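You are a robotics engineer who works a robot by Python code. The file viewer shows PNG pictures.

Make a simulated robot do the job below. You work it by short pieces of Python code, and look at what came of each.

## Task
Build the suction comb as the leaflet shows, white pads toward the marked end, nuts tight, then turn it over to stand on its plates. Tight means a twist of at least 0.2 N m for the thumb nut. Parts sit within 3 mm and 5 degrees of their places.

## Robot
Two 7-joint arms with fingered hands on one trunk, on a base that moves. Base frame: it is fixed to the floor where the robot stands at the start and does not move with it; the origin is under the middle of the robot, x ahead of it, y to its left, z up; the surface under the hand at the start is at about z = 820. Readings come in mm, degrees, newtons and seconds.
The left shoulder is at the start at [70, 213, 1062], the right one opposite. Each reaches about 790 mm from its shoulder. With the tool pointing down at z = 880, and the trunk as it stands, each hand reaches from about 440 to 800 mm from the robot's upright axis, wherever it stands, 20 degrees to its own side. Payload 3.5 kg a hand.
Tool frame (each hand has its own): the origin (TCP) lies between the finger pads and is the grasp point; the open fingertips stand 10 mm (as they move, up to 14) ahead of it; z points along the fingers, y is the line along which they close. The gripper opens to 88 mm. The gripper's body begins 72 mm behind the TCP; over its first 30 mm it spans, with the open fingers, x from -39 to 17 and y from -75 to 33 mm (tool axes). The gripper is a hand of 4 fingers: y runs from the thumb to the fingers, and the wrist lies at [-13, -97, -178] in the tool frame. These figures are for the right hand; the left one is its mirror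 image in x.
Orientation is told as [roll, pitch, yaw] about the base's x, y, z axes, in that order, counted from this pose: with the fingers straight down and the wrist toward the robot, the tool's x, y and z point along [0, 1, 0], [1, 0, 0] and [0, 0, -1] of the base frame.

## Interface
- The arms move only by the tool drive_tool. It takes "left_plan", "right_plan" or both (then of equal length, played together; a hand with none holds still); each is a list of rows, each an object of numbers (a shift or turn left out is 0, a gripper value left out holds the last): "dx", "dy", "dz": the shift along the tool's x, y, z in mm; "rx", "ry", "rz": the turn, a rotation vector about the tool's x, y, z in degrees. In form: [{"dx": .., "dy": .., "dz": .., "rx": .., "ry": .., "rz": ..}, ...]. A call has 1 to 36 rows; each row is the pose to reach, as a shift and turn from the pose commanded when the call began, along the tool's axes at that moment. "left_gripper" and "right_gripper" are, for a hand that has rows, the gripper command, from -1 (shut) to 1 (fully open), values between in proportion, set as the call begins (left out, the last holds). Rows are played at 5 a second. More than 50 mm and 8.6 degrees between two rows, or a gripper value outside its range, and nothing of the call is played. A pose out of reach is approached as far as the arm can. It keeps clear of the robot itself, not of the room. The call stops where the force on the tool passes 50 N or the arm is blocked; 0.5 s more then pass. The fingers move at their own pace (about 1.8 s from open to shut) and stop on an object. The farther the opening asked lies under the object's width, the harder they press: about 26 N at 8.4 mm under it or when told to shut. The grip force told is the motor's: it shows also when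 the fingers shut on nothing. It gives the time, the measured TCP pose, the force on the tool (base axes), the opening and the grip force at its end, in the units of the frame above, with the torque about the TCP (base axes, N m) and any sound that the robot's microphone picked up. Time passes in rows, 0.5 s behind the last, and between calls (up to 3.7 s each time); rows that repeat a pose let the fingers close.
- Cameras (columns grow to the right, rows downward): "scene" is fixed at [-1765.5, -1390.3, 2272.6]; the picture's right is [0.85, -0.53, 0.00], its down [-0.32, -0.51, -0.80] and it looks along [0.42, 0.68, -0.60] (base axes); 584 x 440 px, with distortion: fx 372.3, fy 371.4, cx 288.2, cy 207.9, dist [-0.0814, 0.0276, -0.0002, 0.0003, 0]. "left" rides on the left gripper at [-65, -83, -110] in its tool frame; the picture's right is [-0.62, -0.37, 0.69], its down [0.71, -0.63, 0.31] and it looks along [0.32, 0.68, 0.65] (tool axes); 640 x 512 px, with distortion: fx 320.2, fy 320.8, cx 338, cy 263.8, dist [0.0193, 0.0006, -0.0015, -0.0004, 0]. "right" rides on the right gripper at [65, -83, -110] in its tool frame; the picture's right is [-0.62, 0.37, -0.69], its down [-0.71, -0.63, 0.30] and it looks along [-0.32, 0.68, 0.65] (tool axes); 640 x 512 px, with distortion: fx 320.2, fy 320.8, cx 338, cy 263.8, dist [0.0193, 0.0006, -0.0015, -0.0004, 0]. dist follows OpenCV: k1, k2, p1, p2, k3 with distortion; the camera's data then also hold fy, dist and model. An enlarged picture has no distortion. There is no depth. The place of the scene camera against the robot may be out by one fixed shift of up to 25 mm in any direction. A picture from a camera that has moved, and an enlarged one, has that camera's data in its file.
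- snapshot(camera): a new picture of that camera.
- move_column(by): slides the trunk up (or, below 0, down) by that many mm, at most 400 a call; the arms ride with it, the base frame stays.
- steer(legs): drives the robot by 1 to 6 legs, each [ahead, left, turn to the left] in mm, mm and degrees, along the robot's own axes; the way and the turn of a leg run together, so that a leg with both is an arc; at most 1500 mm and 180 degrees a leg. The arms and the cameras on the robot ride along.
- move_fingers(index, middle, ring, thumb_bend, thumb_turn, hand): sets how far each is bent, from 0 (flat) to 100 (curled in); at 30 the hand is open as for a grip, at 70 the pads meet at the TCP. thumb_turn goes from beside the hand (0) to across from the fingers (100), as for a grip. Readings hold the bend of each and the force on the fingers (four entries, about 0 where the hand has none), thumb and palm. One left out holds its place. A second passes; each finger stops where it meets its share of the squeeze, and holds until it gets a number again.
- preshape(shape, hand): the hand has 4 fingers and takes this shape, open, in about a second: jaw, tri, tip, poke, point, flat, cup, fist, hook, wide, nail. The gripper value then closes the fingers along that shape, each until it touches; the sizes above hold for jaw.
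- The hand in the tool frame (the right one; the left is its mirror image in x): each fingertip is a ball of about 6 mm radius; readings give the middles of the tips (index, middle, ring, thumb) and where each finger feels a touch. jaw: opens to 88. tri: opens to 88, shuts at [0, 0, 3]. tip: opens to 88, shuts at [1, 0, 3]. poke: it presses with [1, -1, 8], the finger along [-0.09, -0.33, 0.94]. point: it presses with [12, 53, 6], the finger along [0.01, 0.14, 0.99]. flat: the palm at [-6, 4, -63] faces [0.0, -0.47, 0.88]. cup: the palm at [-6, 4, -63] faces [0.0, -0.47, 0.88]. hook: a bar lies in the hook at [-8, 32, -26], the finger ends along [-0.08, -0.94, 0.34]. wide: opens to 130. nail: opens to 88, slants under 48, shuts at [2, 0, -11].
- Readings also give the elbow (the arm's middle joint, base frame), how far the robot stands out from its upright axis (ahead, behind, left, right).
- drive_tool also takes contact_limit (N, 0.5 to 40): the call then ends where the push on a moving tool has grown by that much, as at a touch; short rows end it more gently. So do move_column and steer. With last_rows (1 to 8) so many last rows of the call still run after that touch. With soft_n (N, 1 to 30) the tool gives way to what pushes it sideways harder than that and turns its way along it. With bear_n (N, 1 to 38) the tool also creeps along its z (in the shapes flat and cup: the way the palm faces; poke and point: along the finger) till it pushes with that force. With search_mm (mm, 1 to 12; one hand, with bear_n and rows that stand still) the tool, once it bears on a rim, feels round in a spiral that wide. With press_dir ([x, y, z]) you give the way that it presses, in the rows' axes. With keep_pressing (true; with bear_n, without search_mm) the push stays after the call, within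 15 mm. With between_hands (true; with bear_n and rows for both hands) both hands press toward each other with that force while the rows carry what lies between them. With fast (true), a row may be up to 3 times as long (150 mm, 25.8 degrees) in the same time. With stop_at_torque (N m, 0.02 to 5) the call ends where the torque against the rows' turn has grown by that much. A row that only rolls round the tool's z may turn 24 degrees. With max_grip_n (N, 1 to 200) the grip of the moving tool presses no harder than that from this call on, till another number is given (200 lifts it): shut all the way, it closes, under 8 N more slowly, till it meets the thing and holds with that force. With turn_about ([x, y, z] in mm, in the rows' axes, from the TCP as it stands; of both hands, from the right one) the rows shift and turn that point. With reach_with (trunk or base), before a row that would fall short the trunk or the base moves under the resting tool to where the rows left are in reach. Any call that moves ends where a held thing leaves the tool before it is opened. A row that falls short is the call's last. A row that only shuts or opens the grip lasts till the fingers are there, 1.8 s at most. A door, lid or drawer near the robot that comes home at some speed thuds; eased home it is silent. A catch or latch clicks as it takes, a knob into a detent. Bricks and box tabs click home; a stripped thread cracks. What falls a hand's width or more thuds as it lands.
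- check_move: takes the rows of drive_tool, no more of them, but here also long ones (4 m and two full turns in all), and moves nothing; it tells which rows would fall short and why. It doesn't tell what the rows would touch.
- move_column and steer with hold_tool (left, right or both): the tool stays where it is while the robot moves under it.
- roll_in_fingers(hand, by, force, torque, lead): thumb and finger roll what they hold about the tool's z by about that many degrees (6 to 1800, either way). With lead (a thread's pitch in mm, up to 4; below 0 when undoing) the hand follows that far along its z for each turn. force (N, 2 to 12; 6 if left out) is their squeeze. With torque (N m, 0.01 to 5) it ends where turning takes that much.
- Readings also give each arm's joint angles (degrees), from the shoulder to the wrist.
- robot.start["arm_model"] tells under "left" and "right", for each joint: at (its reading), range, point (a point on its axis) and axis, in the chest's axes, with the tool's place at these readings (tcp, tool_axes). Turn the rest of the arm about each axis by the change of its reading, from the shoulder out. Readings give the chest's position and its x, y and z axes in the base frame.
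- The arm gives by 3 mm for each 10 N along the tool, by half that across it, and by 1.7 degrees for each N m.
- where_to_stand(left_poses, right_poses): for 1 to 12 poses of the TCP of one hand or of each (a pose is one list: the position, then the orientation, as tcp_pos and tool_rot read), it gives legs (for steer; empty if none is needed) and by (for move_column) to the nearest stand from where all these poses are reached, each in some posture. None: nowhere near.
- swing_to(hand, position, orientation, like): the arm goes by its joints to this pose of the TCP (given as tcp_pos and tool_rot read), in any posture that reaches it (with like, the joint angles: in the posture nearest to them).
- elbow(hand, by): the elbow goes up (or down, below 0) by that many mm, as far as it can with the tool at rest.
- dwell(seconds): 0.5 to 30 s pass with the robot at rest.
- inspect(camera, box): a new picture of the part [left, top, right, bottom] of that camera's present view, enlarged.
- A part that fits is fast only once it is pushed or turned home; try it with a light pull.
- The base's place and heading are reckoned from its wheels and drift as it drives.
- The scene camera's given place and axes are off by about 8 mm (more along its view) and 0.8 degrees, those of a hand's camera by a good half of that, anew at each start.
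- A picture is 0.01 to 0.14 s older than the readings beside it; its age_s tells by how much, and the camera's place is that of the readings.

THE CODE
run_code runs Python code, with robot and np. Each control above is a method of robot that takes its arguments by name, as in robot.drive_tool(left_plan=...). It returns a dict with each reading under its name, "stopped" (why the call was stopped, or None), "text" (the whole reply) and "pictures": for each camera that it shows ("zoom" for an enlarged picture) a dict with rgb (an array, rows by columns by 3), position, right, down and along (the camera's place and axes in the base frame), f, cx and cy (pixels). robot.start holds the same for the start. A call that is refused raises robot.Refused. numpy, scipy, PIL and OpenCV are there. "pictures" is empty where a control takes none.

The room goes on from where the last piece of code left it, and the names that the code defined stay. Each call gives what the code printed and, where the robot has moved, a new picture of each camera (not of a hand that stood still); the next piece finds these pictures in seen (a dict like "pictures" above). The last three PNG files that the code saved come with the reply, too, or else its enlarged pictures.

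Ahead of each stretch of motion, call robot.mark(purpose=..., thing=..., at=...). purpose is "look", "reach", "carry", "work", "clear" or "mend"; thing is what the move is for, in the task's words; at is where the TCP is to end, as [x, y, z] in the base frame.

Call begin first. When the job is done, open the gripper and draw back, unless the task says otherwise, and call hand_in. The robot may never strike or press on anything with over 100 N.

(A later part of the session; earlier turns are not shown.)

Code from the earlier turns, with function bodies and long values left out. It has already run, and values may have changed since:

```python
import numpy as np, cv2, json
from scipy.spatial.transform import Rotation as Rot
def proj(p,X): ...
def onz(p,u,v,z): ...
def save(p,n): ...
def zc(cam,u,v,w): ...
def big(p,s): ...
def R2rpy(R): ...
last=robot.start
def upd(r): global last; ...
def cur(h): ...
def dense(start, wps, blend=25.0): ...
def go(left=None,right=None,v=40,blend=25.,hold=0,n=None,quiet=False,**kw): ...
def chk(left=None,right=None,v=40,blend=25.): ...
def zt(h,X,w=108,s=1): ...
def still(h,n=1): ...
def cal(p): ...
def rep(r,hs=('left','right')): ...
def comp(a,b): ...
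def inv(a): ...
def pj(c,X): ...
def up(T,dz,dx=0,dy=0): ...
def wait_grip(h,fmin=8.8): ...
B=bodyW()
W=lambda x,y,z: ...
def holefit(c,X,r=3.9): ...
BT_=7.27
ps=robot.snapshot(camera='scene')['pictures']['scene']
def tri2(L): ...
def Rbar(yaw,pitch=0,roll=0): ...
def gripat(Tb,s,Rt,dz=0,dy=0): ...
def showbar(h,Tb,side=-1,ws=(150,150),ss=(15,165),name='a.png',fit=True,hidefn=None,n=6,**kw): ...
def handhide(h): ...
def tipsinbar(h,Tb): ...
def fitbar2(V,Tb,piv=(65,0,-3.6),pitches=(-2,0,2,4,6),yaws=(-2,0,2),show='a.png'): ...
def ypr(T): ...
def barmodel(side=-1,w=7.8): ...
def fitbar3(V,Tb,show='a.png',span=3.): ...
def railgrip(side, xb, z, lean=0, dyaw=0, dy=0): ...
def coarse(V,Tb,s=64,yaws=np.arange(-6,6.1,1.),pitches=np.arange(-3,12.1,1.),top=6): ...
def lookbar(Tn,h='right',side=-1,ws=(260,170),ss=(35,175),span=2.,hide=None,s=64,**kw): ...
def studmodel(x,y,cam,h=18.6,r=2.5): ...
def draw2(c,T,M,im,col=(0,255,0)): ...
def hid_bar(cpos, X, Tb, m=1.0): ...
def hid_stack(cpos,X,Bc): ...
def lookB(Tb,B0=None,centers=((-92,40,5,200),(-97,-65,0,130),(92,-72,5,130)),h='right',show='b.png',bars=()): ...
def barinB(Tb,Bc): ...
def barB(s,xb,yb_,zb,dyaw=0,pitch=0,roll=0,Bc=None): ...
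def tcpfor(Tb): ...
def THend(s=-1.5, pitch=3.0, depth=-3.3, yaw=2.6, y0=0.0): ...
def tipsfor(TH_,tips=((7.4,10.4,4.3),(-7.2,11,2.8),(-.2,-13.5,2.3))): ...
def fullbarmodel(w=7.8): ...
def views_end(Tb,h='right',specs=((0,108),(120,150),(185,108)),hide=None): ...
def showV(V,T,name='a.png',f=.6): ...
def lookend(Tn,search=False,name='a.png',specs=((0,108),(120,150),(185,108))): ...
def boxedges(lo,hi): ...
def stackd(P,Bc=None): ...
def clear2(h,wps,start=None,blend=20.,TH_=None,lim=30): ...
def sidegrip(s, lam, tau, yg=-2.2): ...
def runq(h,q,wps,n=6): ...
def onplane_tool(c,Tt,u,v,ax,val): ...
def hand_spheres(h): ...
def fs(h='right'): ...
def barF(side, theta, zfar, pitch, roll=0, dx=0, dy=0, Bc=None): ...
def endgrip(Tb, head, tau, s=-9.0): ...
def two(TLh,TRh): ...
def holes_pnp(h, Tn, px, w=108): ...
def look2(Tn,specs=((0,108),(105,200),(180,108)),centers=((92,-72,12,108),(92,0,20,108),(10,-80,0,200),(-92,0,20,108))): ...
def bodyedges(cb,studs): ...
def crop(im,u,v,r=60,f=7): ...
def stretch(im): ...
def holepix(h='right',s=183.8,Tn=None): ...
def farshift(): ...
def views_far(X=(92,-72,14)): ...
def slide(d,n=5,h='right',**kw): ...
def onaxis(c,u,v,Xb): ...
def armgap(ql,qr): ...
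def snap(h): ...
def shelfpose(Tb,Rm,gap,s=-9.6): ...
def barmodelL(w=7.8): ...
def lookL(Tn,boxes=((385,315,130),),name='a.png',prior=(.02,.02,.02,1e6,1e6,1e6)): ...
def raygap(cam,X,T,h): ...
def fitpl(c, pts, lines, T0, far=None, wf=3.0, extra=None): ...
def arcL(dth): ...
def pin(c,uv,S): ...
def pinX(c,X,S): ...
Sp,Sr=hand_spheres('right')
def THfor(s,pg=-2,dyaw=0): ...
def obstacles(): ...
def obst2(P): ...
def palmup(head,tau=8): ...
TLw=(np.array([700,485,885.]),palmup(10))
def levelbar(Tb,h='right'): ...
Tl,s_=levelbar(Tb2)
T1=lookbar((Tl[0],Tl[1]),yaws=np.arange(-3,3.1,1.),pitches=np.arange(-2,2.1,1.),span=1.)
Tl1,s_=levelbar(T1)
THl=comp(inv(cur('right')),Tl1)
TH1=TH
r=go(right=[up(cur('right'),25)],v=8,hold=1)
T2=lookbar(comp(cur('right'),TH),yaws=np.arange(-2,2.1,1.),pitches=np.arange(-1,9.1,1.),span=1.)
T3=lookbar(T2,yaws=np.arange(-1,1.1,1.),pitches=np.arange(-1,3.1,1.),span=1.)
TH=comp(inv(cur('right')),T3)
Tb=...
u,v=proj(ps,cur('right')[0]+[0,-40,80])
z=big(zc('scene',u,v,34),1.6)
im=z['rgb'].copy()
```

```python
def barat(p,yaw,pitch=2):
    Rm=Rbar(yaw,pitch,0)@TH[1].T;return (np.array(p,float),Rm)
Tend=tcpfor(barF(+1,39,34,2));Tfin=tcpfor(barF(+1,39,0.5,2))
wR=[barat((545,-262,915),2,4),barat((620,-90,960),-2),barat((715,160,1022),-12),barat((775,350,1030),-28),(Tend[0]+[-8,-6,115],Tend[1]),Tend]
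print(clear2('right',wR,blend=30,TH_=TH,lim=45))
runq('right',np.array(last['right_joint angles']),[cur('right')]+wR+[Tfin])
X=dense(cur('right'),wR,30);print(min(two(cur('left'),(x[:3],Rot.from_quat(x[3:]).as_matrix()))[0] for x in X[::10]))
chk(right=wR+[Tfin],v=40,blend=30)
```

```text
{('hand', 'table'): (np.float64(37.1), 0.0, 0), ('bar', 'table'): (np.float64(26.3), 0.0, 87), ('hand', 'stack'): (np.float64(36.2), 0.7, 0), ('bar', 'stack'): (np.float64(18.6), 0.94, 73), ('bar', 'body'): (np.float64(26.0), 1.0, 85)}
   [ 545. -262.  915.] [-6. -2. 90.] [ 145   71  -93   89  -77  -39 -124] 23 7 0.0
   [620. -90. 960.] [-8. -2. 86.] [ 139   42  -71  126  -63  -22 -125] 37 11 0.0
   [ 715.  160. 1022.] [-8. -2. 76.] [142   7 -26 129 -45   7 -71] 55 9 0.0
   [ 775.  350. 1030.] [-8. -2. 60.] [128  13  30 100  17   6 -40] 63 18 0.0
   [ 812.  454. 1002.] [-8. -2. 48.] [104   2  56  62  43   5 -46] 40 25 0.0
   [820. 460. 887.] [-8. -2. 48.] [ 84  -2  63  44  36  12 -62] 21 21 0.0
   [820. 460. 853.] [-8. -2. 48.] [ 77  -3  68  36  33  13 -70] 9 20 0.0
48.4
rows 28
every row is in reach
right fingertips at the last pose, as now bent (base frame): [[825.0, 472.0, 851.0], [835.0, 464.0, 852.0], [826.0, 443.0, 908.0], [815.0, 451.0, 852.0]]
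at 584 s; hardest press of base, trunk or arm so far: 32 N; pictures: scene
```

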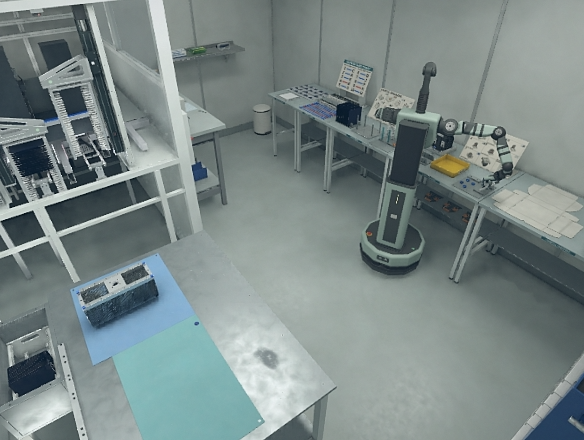

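```python
r=go(right=wR,n=36,blend=30);fs();rep(last,['left'])
T4=lookbar(comp(cur('right'),TH),yaws=np.arange(-2,2.1,1.),pitches=np.arange(-2,4.1,1.),span=1.)
barinB(T4,B)
cL=cal(zt('left',W(91.9,71.9,20),130,1.5));save(cL,'b.png')
```

```text
t 591.9 stopped: None 
  right [820.1, 458.8, 887.0] [-8.1, -2.4, 47.8] F [-0.8, 0.7, -0.4] T [0.04, 0.01, 0.0] op 9.2 gf 11.5 q [97, -16, 13, 53, 13, -3, -15]
  >> ['hardest press of base, trunk or arm so far: 32 N']
  t 591.9 [66.0, 64.0, 100.0, 65.0, 100.0] [[7.4, 10.3, 2.8], [-5.5, 10.3, 3.9], [-21.4, -7.7, -52.1], [0.4, -12.1, 2.2]] 9.2 11.5 [5.3, 6.1, 0.0, 0.0, 11.4, 0.1]
t 591.9 stopped: None 
  left [701.0, 485.5, 883.0] [1.2, 82.1, -168.7] F [-0.4, 0.4, 0.0] T [0.0, 0.02, 0.0] op 22.8 gf 0.0 q [69, 31, 77, 97, 22, 47, 109]
  >> ['hardest press of base, trunk or arm so far: 32 N']
bar [771.71 498.45 897.62] [-40.28   7.73   1.31] [0.7, 0.54, 0.53, 0.52] far [910.67 380.72 872.89]
 tips [[57.4, 11.6, -6.6], [70.1, 11.1, -4.1], [63.3, -11.1, -4.6]]
 rel ypr [ 1.65 15.9  -0.88]
 in body: ypr [-39.2    7.73   1.31] s at near stud -56.2 under there [-92.6 220.7  53.6] near hole [-49.4 185.5  46. ] far hole [91.7 70.4 21.3] far end [101.4  62.5  19.6]
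at 592 s; hardest press of base, trunk or arm so far: 32 N; pictures: scene, right, a.png, b.png
```

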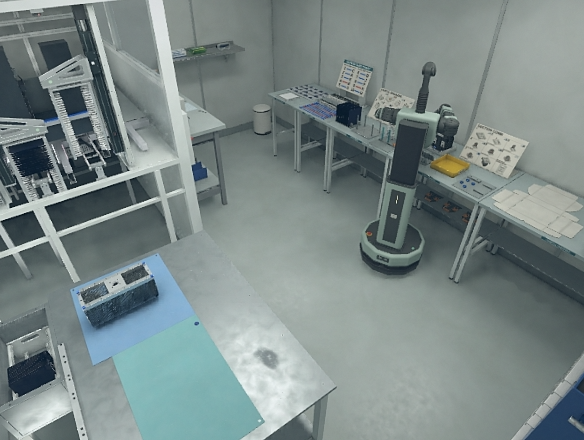

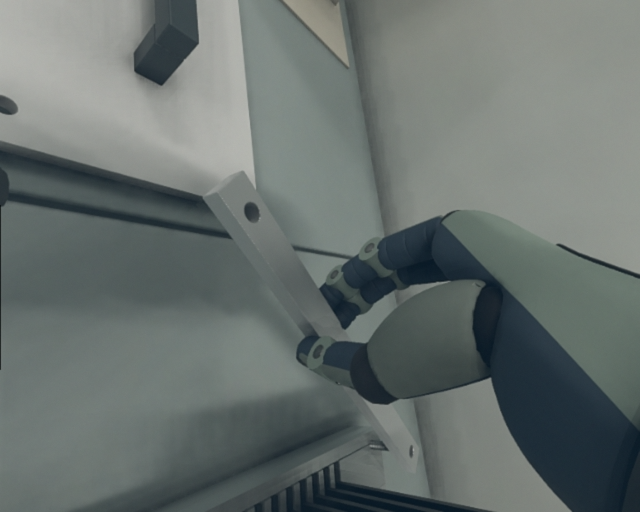

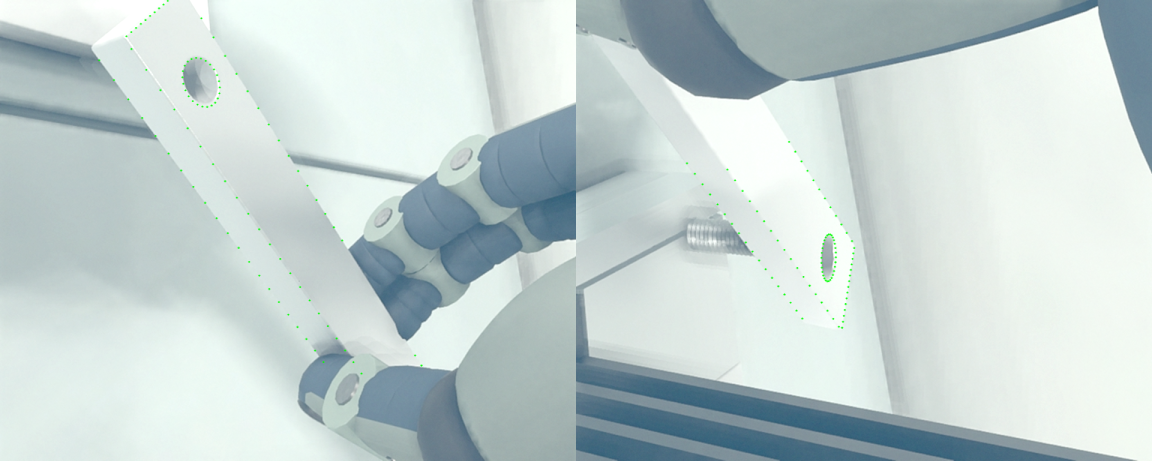

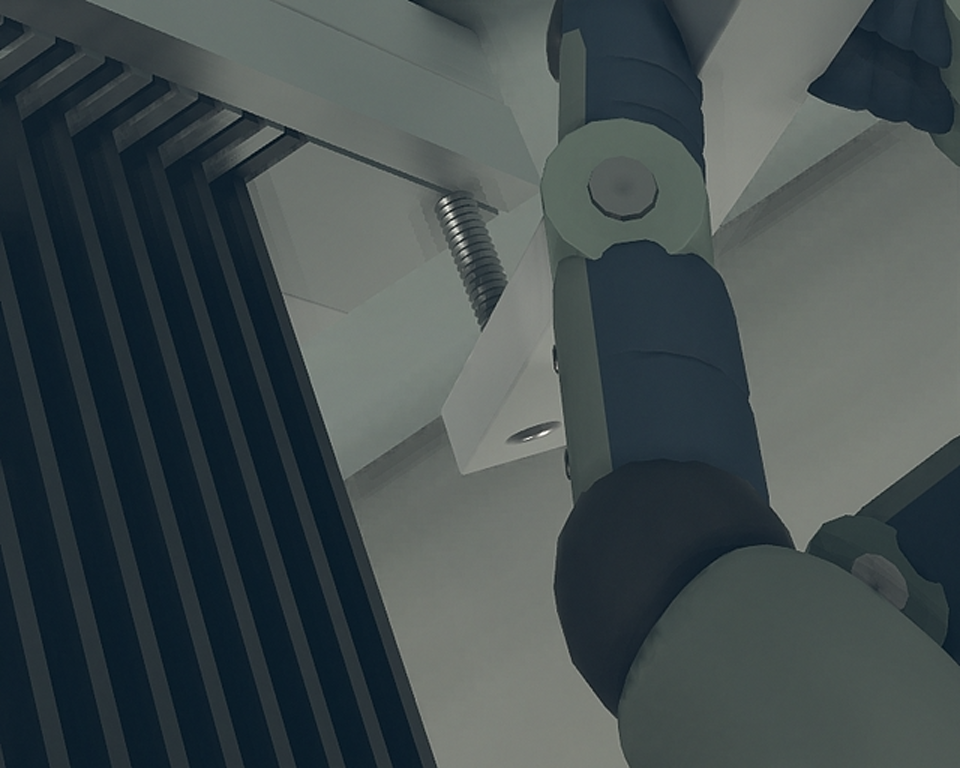

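```python
Xs=W(91.9,71.9,14)
cR=cal(zt('right',Xs,106,3));cL=cal(zt('left',Xs,106,3))
def cutc(c,X,w=900,h=700):
    u,v=pj(c,np.array([X]))[0][0];u0=int(np.clip(u-w/2,0,c['rgb'].shape[1]-w));v0=int(np.clip(v-h/2,0,c['rgb'].shape[0]-h))
    q=dict(c);q['rgb']=np.ascontiguousarray(c['rgb'][v0:v0+h,u0:u0+w]);q['cx']=c['cx']-u0;q['cy']=c['cy']-v0;return {k:v for k,v in q.items() if not k.startswith('g')}
cR=cutc(cR,Xs);cL=cutc(cL,Xs)
save(stretch(cR['rgb']),'a.png');save(stretch(cL['rgb']),'b.png')
for c in (cR,cL): print(c['position'].round(),pj(c,np.array([W(91.9,71.9,0),W(91.9,71.9,18.4),T4[0]+T4[1]@[183.8,0,0]]))[0].round(1).tolist(),c['f']/np.linalg.norm(Xs-c['position']))
```

```text
[704. 450. 981.] [[127.8, 318.0], [556.9, 360.8], [826.0, 452.1]] 23.362826129293907
[596. 530. 980.] [[351.4, 95.4], [483.6, 433.8], [532.1, 654.7]] 15.836833049907785
at 592 s; hardest press of base, trunk or arm so far: 32 N; pictures: a.png, b.png
```

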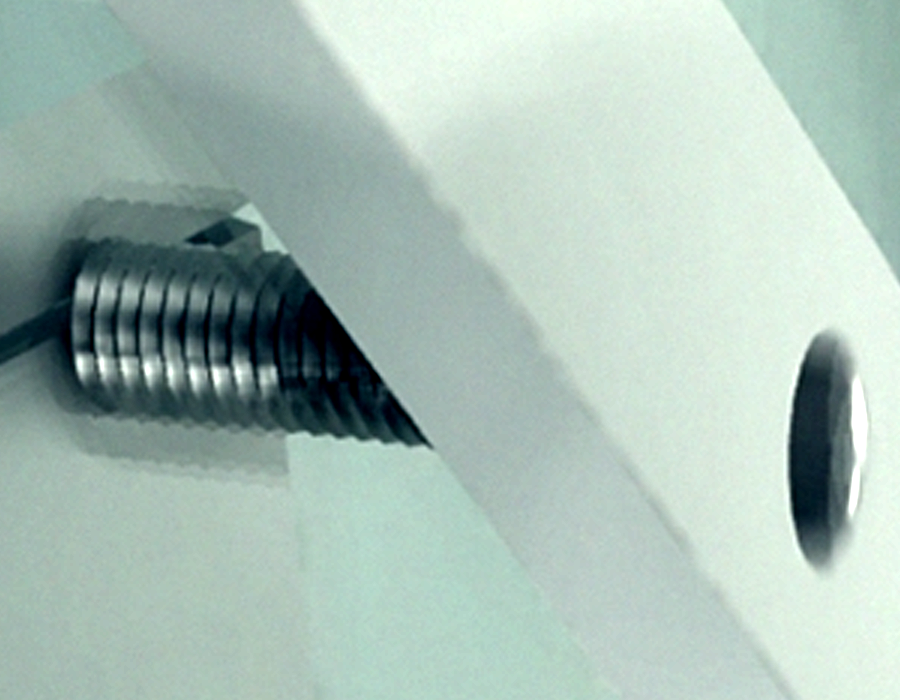

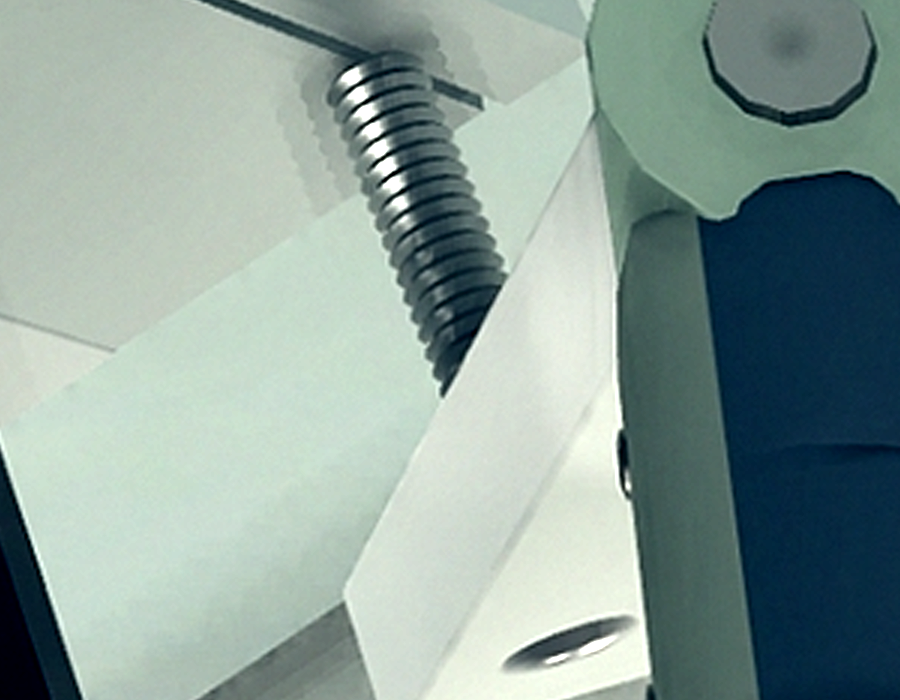

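```python
F0=W(91.9,71.9,0)
qR_=pin(cR,(108,325),F0);qL=pin(cL,(379.5,77),F0);print(qR_['position']-cR['position'],qL['position']-cL['position'])
Hh,e=tri2([(qL,(571,643)),(qR_,(829,450))]);print(Hh-F0,e,'under',Hh-BT_*T4[1][:,2]-F0)
for z_ in (26,28,30): print(z_,onz(qR_,829,450,F0[2]+z_)-F0,onz(qL,571,643,F0[2]+z_)-F0)
print('T4 far top',T4[0]+T4[1]@[183.8,0,0]-F0, 'bias from level fit (tool)',(THl[0]+THl[1]@[183.8,0,0])-(TH1[0]+TH1[1]@[183.8,0,0]))
print(tri2([(cL,(379.5,77)),(cR,(108,325))])[0]-F0)
```

```text
[0.47 0.16 0.63] [-0.68 -1.72  0.28]
[ 1.73 -2.4  28.7 ] [0.1, 0.1] under [ 1.09 -1.64 21.5 ]
26 [ 7.09 -4.09 26.  ] [ 9.41 -6.13 26.  ]
28 [ 3.27 -2.8  28.  ] [ 3.51 -3.37 28.  ]
30 [-0.55 -1.51 30.  ] [-2.39 -0.61 30.  ]
T4 far top [ 0.43 -2.24 28.49] bias from level fit (tool) [-0.08  0.37  0.05]
[ 2.37 -0.11 -1.7 ]
at 592 s; hardest press of base, trunk or arm so far: 32 N; pictures: none, as the robot has not moved
```

```python
TH=comp(inv(cur('right')),T4)
def aboutfar(Tb,d,dp=0,dyaw=0):
    c=Tb[0]+Tb[1]@[183.8,0,-BT_];Rm=Rot.from_euler('z',dyaw,degrees=True).as_matrix()@Tb[1]@Rbar(0,dp,0);return (c+d-Rm@[183.8,0,-BT_],Rm)
Tt=tcpfor(aboutfar(T4,np.array([-0.5,1.65,0.3]),-2));print(Tt[0]-cur('right')[0])
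r=go(right=[Tt],n=5,hold=1)
def farviews():
    cR=cutc(cal(zt('right',Xs,106,3)),Xs+[0,0,2]);cL=cutc(cal(zt('left',Xs,106,3)),Xs+[0,0,2])
    save(stretch(cR['rgb']),'a.png');save(stretch(cL['rgb']),'b.png');return cR,cL
cR,cL=farviews()
```

```text
[-0.95  2.16 -3.85]
t 593.2 stopped: None 
  right [820.8, 463.1, 883.7] [-10.0, -2.5, 48.0] F [-0.4, -0.3, -0.9] T [-0.01, -0.02, 0.0] op 9.2 gf 11.4 q [96, -18, 12, 51, 15, -3, -15]
  >> ['hardest press of base, trunk or arm so far: 32 N']
at 593 s; hardest press of base, trunk or arm so far: 32 N; pictures: scene, right, a.png, b.png
```

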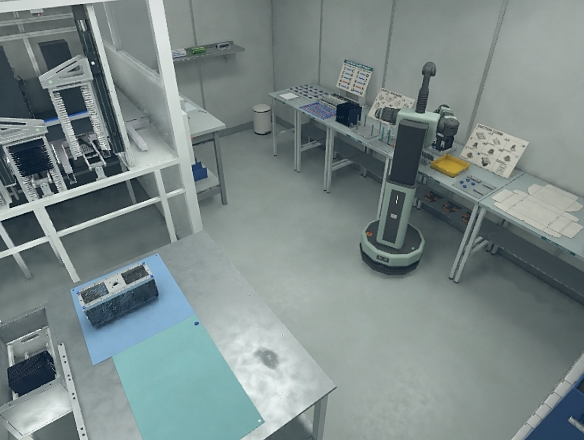

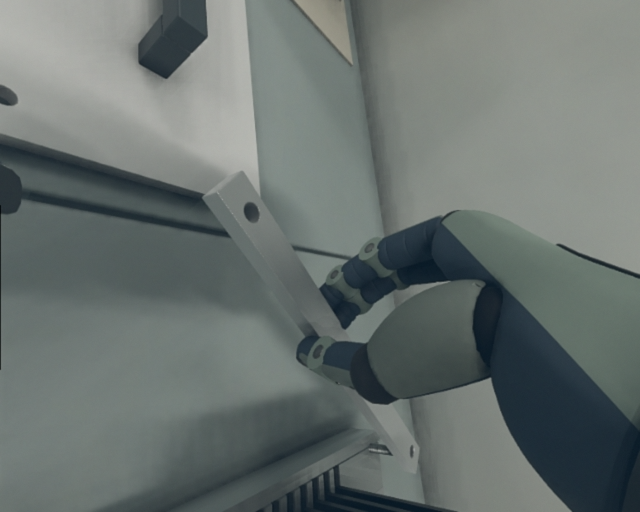

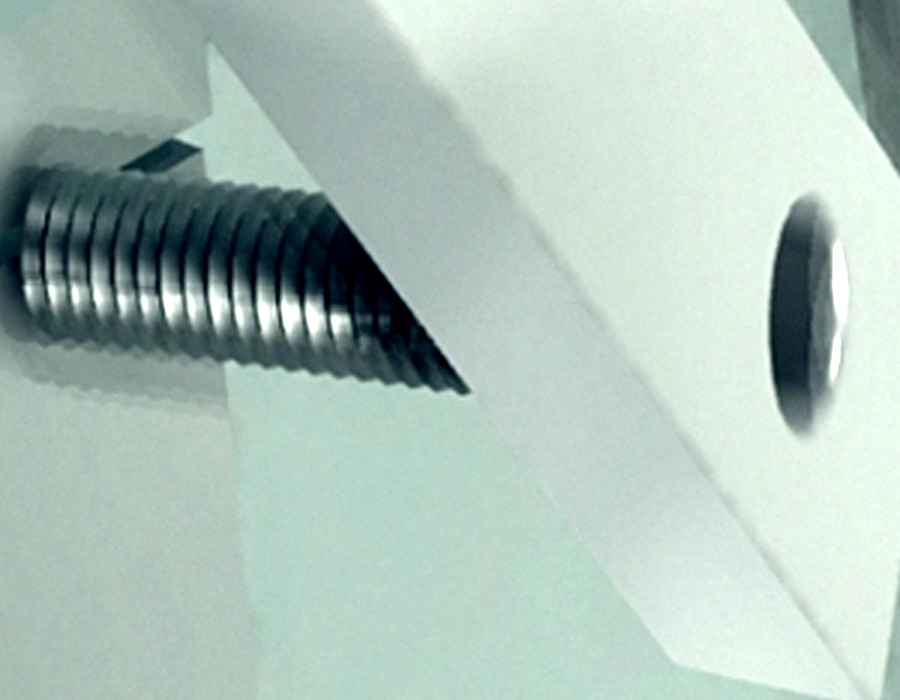

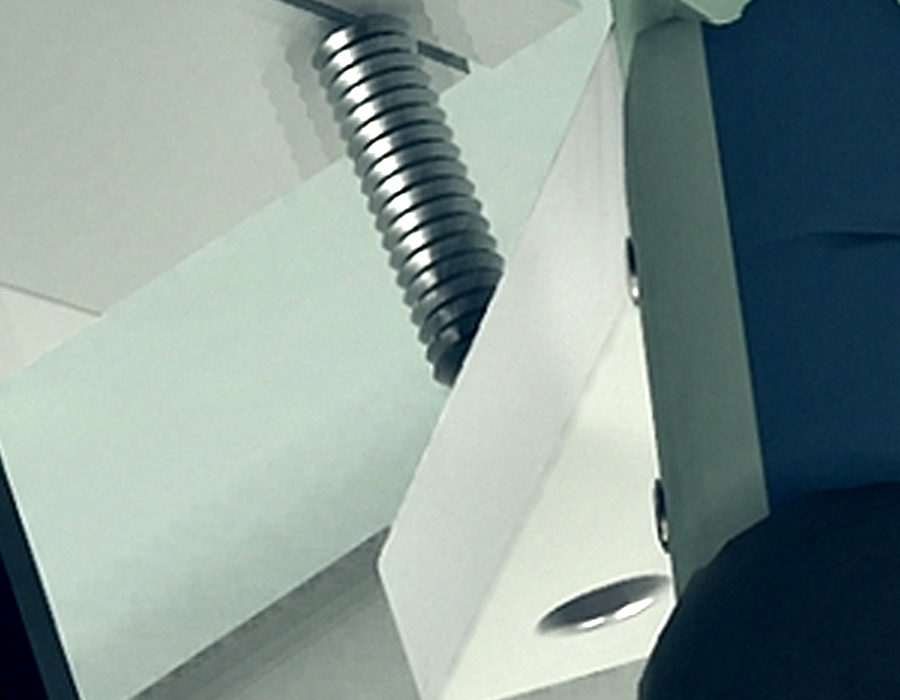

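```python
qR_=pin(cR,(56,255),F0);qL=pin(cL,(365.5,41),F0);print(qR_['position']-cR['position'],qL['position']-cL['position'])
nb=(comp(cur('right'),TH))[1][:,2];print(nb)
Hh,e=tri2([(qL,(604,604)),(qR_,(809.5,315))]);print(Hh-F0,e,'under',Hh-BT_*nb-F0)
Tn=comp(cur('right'),TH);print('by hand model',Tn[0]+Tn[1]@[183.8,0,-BT_]-F0+(qR_['position']-cR['position']))
print(pj(qR_,np.array([F0+[0,0,10]]))[0],pj(qL,np.array([F0+[0,0,12]]))[0])
```

```text
[-0.16 -1.5   0.57] [-0.71 -1.74  0.22]
[ 0.06 -0.08  0.99]
[ 1.78  0.26 29.82] [0.3, 0.3] under [ 1.32  0.87 22.59]
by hand model [ 0.99  1.11 22.5 ]
[[288.37 283.82]] [[451.18 257.7 ]]
at 593 s; hardest press of base, trunk or arm so far: 32 N; pictures: none, as the robot has not moved
```

```python
slide([-1.2,-1.1,-2.0],n=3)
cR,cL=farviews()
```

```text
t 594.0 stopped: None 
  right [820.7, 459.5, 882.0] [-10.0, -2.5, 48.0] F [0.7, -1.2, 0.0] T [0.01, 0.03, -0.01] op 9.2 gf 10.7 q [96, -18, 12, 51, 15, -3, -15]
  >> ['hardest press of base, trunk or arm so far: 32 N']
at 594 s; hardest press of base, trunk or arm so far: 32 N; pictures: scene, a.png, b.png
```

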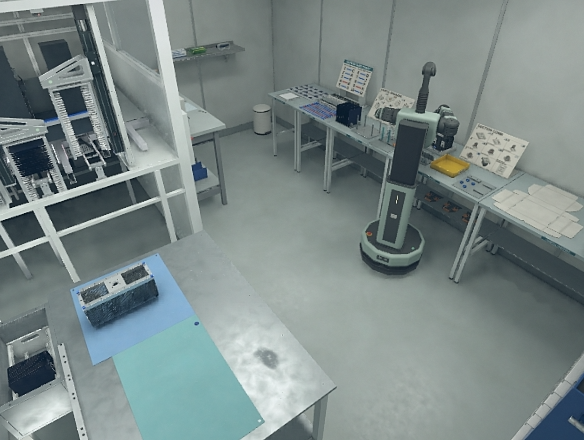

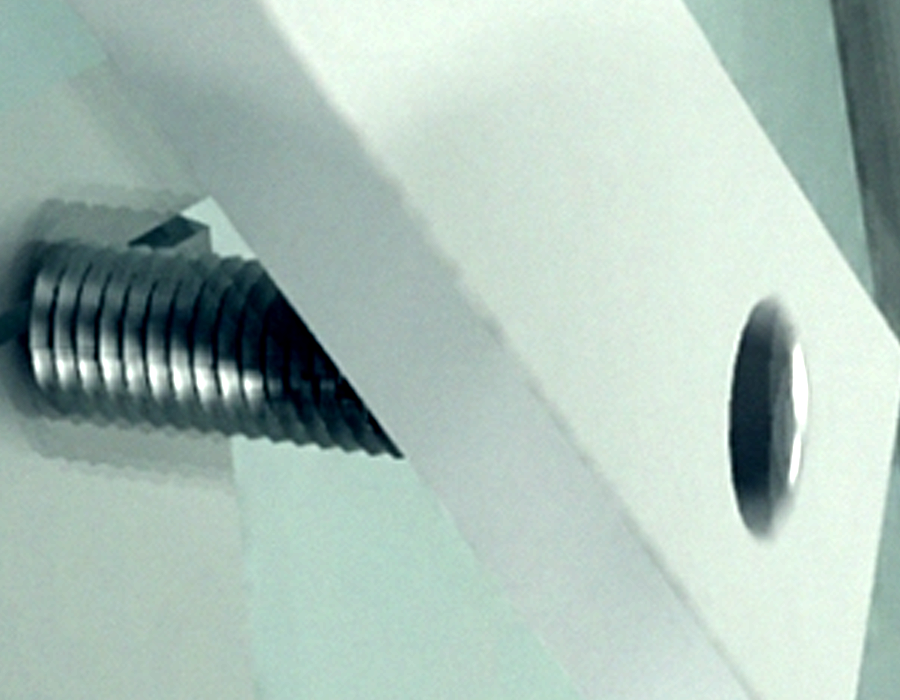

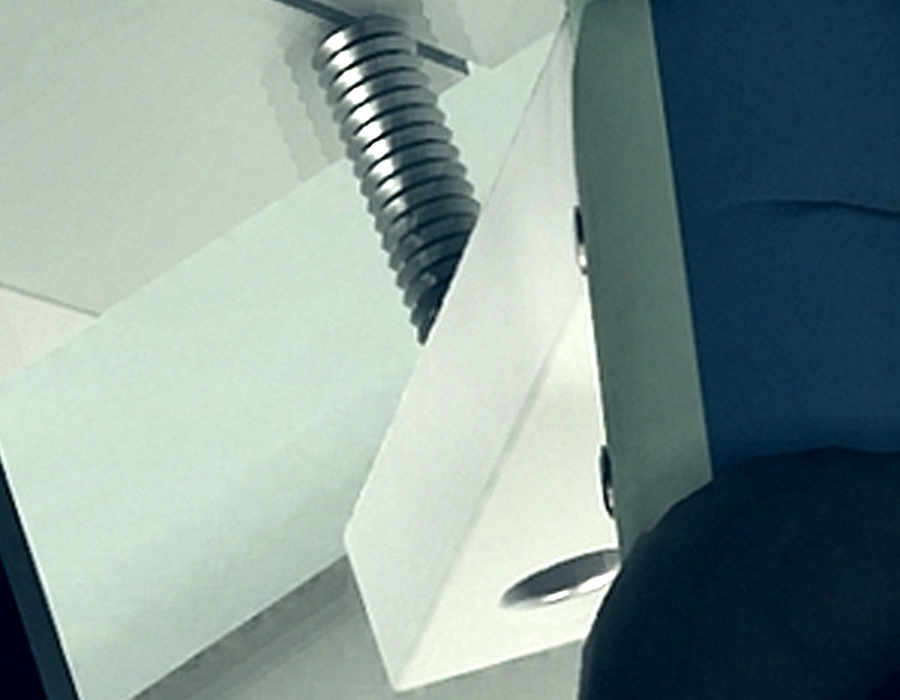

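```python
qR_=pin(cR,(64.5,332),F0);qL=pin(cL,(365.5,41),F0);print(qR_['position']-cR['position'],qL['position']-cL['position'])
Hh,e=tri2([(qL,(567,578)),(qR_,(769,418))]);print(Hh-F0,e,'under',Hh-BT_*nb-F0)
Tn=comp(cur('right'),TH);print('by hand model',Tn[0]+Tn[1]@[183.8,0,-BT_]-F0+(qR_['position']-cR['position']))
```

```text
[0.36 0.82 0.13] [-0.72 -1.74  0.18]
[-0.83  0.03 28.76] [0.3, 0.3] under [-1.28  0.64 21.53]
by hand model [ 1.4  -0.18 20.35]
at 594 s; hardest press of base, trunk or arm so far: 32 N; pictures: none, as the robot has not moved
```

```python
r=upd(robot.move_column(by=-9));rep(r);fs()
cR,cL=farviews()
```

```text
t 594.9 stopped: None 
  left [700.1, 484.2, 874.9] [1.3, 82.1, -168.7] F [0.2, 0.1, 0.2] T [-0.02, 0.01, -0.02] op 22.8 gf 0.0 q [68, 31, 77, 97, 22, 47, 109]
  right [820.4, 459.5, 874.1] [-10.0, -2.5, 48.0] F [-0.6, 1.9, -0.9] T [0.04, 0.03, 0.01] op 9.2 gf 11.3 q [96, -17, 12, 51, 15, -3, -15]
  >> ['hardest press of base, trunk or arm so far: 32 N']
  t 594.9 [66.0, 64.0, 100.0, 65.0, 100.0] [[7.4, 10.3, 2.8], [-5.5, 10.3, 3.9], [-21.4, -7.7, -52.1], [0.4, -12.1, 2.2]] 9.2 11.3 [5.4, 6.1, 0.0, 0.1, 11.5, 0.1]
at 595 s; hardest press of base, trunk or arm so far: 32 N; pictures: scene, right, left, a.png, b.png
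```

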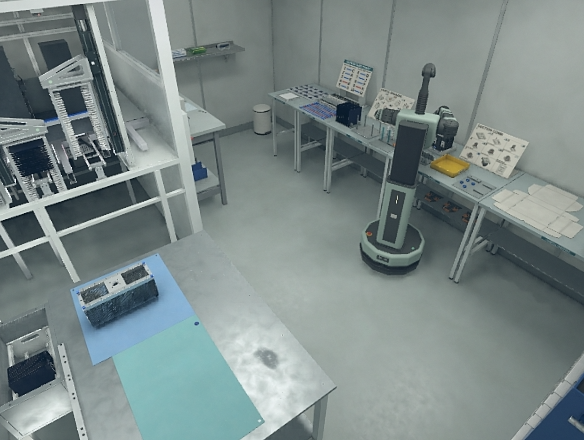

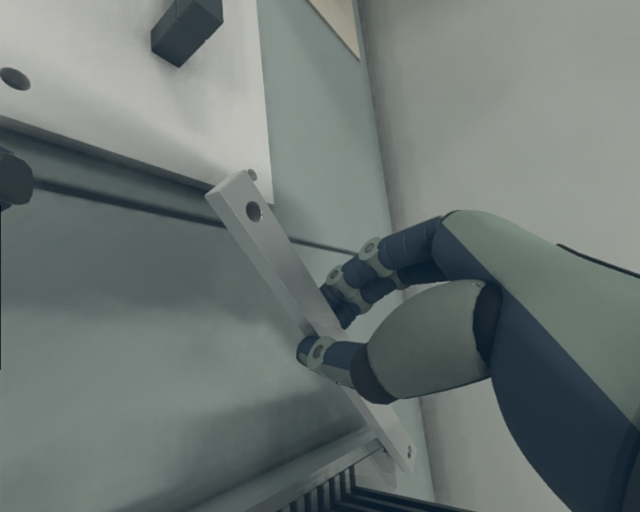

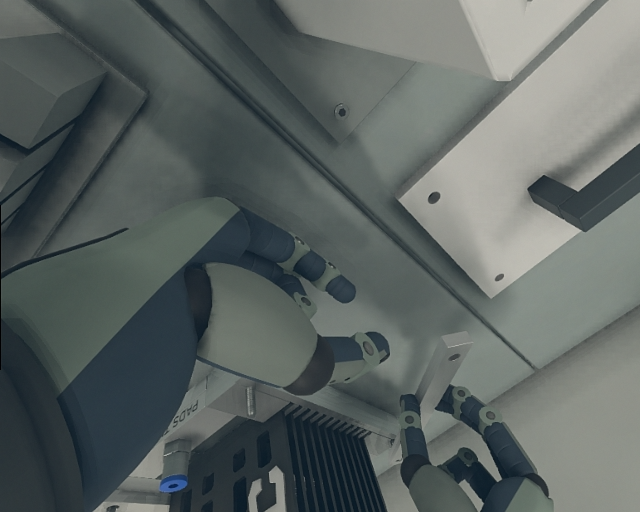

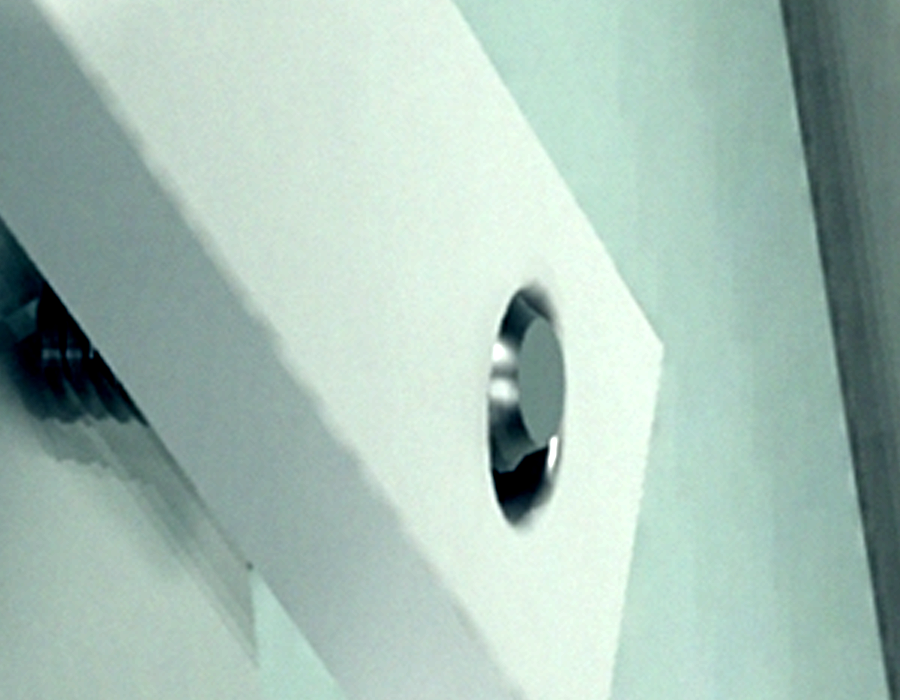

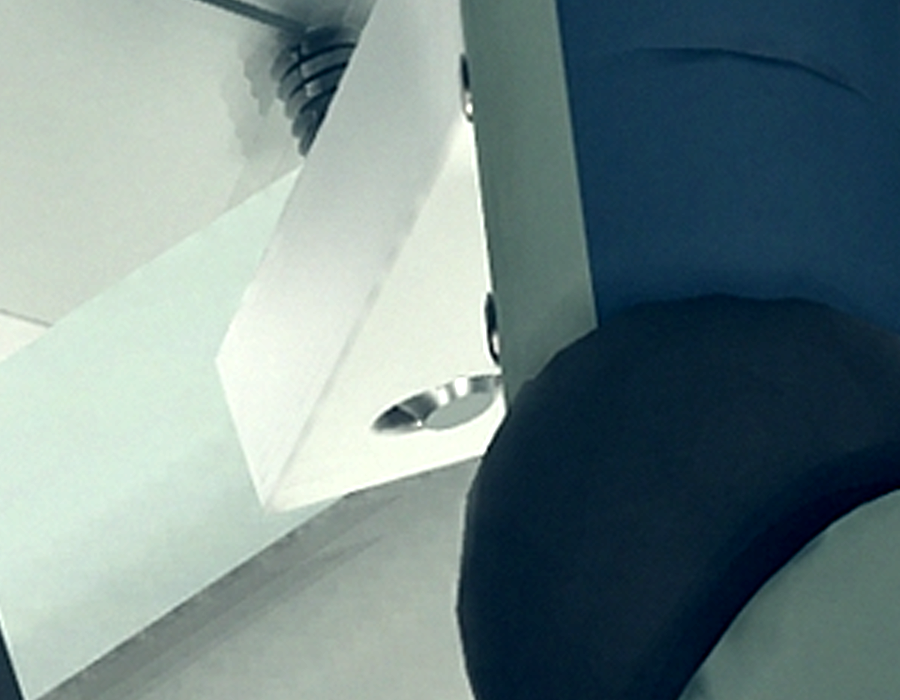

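```python
r=upd(robot.move_column(by=-9,hold_tool='left'));rep(r);fs();fs('left')
cR,cL=farviews()
T5=lookbar(comp(cur('right'),TH),yaws=np.arange(-2,2.1,1.),pitches=np.arange(-3,3.1,1.),span=1.,show=None) if False else None
V=showbar('right',comp(cur('right'),TH),side=-1,ws=(260,170),ss=(35,175),hidefn=handhide('right'),name='c.png');T5=coarse(V,comp(cur('right'),TH),64,yaws=np.arange(-2,2.1,1.),pitches=np.arange(-3,3.1,1.));T5,sc=fitbar3(V,T5,show='c.png',span=1.)
print(T5[0],ypr(T5),sc,tipsinbar('right',T5));barinB(T5,B)
```

```text
t 595.8 stopped: None 
  left [700.1, 484.4, 875.0] [1.3, 82.1, -168.6] F [0.1, -0.3, 0.9] T [-0.01, 0.02, -0.03] op 22.8 gf 0.1 q [69, 32, 78, 98, 24, 47, 110]
  right [819.7, 462.9, 863.7] [-10.0, -2.5, 48.0] F [-0.7, 1.5, -0.3] T [0.0, -0.03, -0.01] op 9.2 gf 11.9 q [96, -17, 13, 51, 15, -3, -16]
  >> ['hardest press of base, trunk or arm so far: 32 N']
  t 595.8 [66.0, 64.0, 100.0, 65.0, 100.0] [[7.4, 10.3, 2.8], [-5.5, 10.3, 3.9], [-21.4, -7.7, -52.1], [0.4, -12.1, 2.2]] 9.2 11.9 [5.2, 6.3, 0.0, 0.0, 11.5, 0.0]
  t 595.8 [60.0, 93.0, 95.0, 60.0, 100.0] [[-1.0, 17.4, 3.5], [6.4, -2.8, -40.0], [20.8, -6.5, -46.4], [1.0, -16.8, 2.0]] 22.8 0.1 [0.1, 0.1, 0.0, 0.0, 0.1, 0.1]
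[770.14 503.69 868.42] [-40.6    2.03   0.48] [0.79, 0.79, 0.79, 0.57] [[57.9, 11.9, -6.4], [70.7, 11.5, -4.7], [64.1, -10.7, -5.1]]
 in body: ypr [-39.52   2.03   0.48] s at near stud -53.8 under there [-92.1 224.4  18.7] near hole [-50.6 190.2  16.8] far hole [91.1 73.3 10.2] far end [100.8  65.3   9.8]
at 596 s; hardest press of base, trunk or arm so far: 32 N; pictures: scene, right, a.png, b.png, c.png
```

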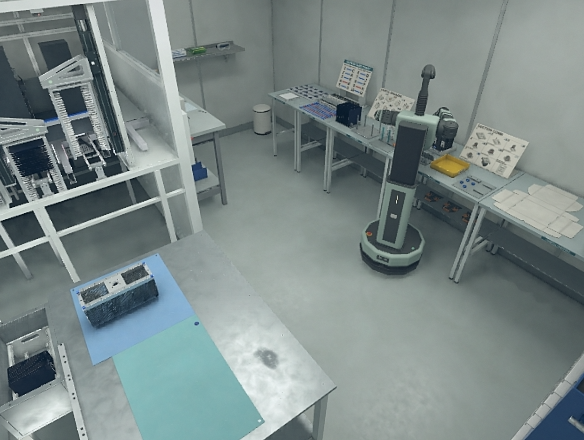

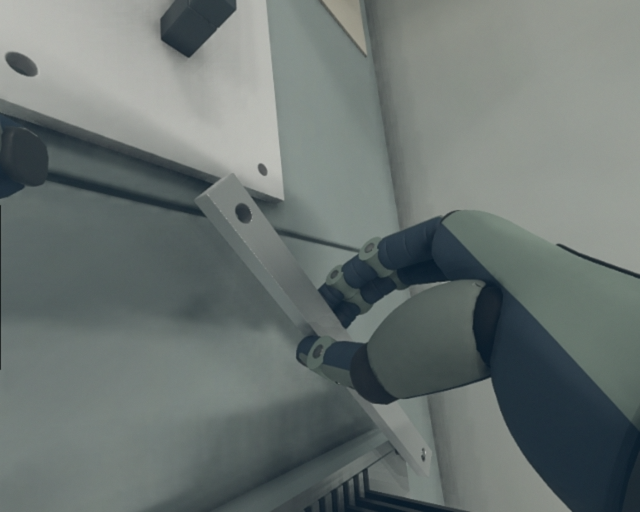

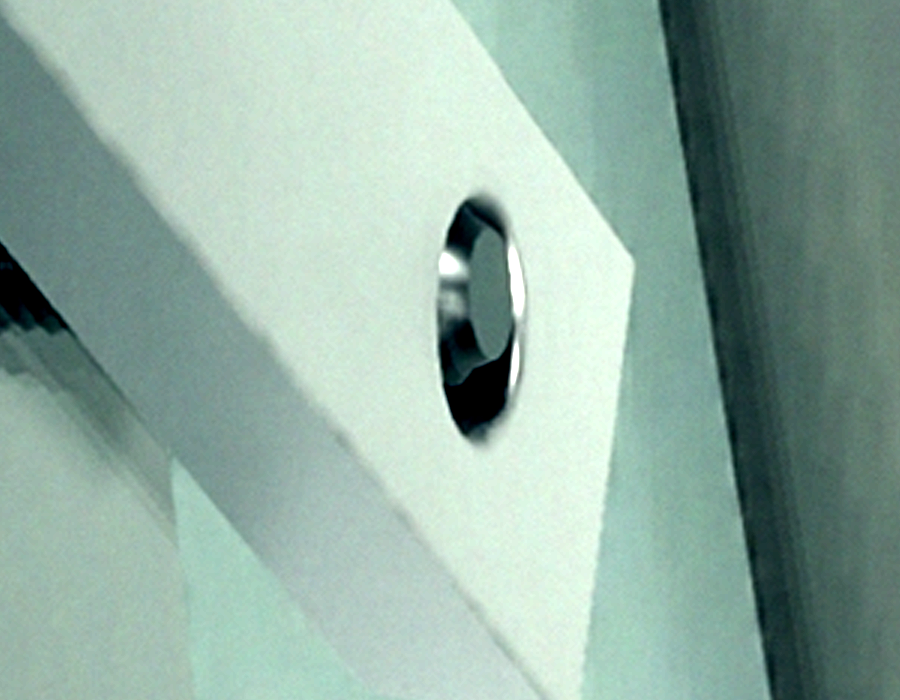

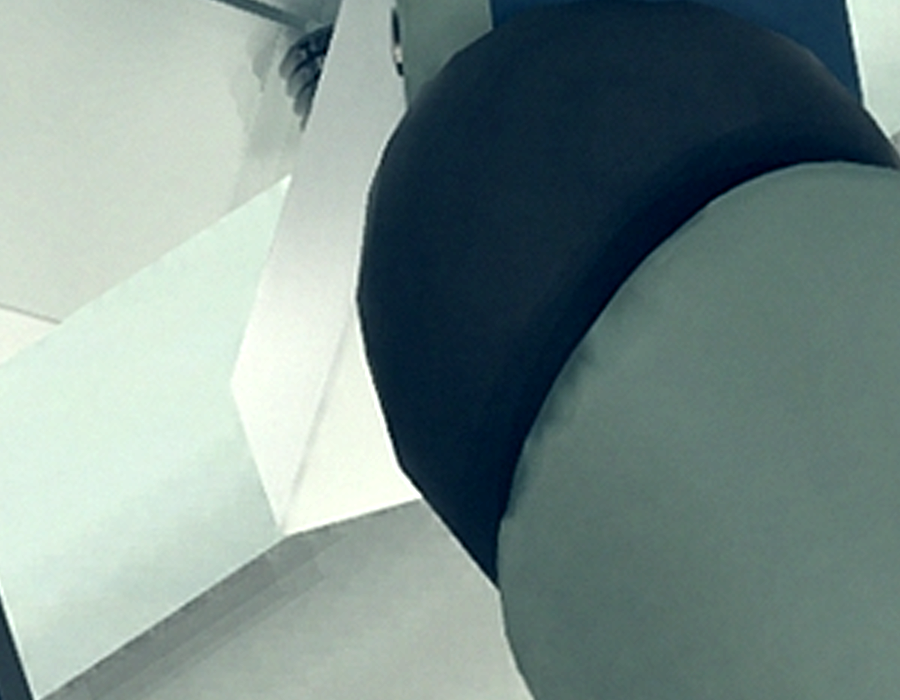

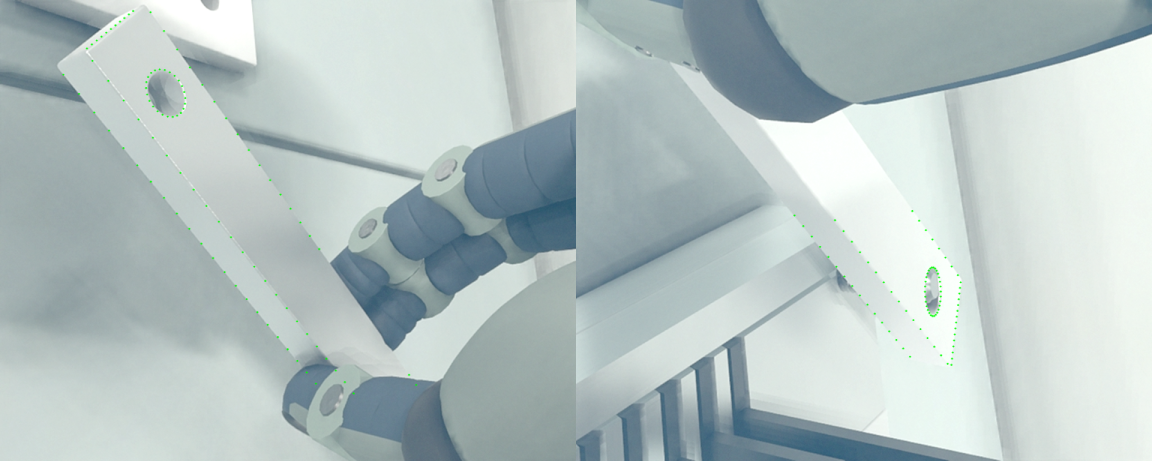

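```python
cLn=cal(zt('left',T5[0],108,1.5));cRn=cal(zt('right',T5[0],108,1.5));save(np.hstack([cLn['rgb'],cRn['rgb']]),'a.png')
uL,s1=holefit(cLn,T5[0]);uR,s2=holefit(cRn,T5[0]);print(uL,s1,uR,s2,tri2([(cLn,uL),(cRn,uR)]),T5[0])
tipI=np.array([-1.0,17.4,3.5])
for hd in (5,10,15,20):
    Ts=shelfpose(T5,palmup(hd),4.5,-6.5);print(hd,Ts[0].round(1),two(Ts,cur('right')),clear2('left',[Ts],lim=30))
```

```text
[506.87 320.85] 0.762393401532703 [495.   476.25] 0.6607013407600841 (array([769.35, 502.94, 869.19]), [0.4, 0.4]) [770.14 503.69 868.42]
5 [764.1 507.  868.6] (np.float64(-0.8), (np.int64(20), np.int64(22))) {('hand', 'table'): (np.float64(17.3), 0.99, 6), ('hand', 'rackbase'): (np.float64(21.4), 0.0, 18), ('hand', 'posts'): (np.float64(21.9), 0.99, 20), ('hand', 'wplate'): (np.float64(21.9), 0.99, 5)}
10 [764.2 507.  868.6] (np.float64(-8.1), (np.int64(20), np.int64(22))) {('hand', 'table'): (np.float64(17.3), 0.99, 6), ('hand', 'rackbase'): (np.float64(21.4), 0.0, 18), ('hand', 'posts'): (np.float64(25.4), 0.69, 22), ('hand', 'wplate'): (np.float64(24.2), 0.99, 5)}
15 [764.3 506.9 868.6] (np.float64(-14.8), (np.int64(20), np.int64(22))) {('hand', 'table'): (np.float64(17.3), 0.99, 6), ('hand', 'rackbase'): (np.float64(21.4), 0.0, 18), ('hand', 'posts'): (np.float64(25.0), 0.74, 22), ('hand', 'wplate'): (np.float64(25.4), 0.99, 3)}
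20 [764.4 506.8 868.6] (np.float64(-20.3), (np.int64(20), np.int64(22))) {('hand', 'table'): (np.float64(17.3), 0.99, 6), ('hand', 'rackbase'): (np.float64(21.4), 0.0, 18), ('hand', 'posts'): (np.float64(25.1), 0.8, 22), ('hand', 'wplate'): (np.float64(26.3), 0.99, 3)}
at 596 s; hardest press of base, trunk or arm so far: 32 N; pictures: a.png
```

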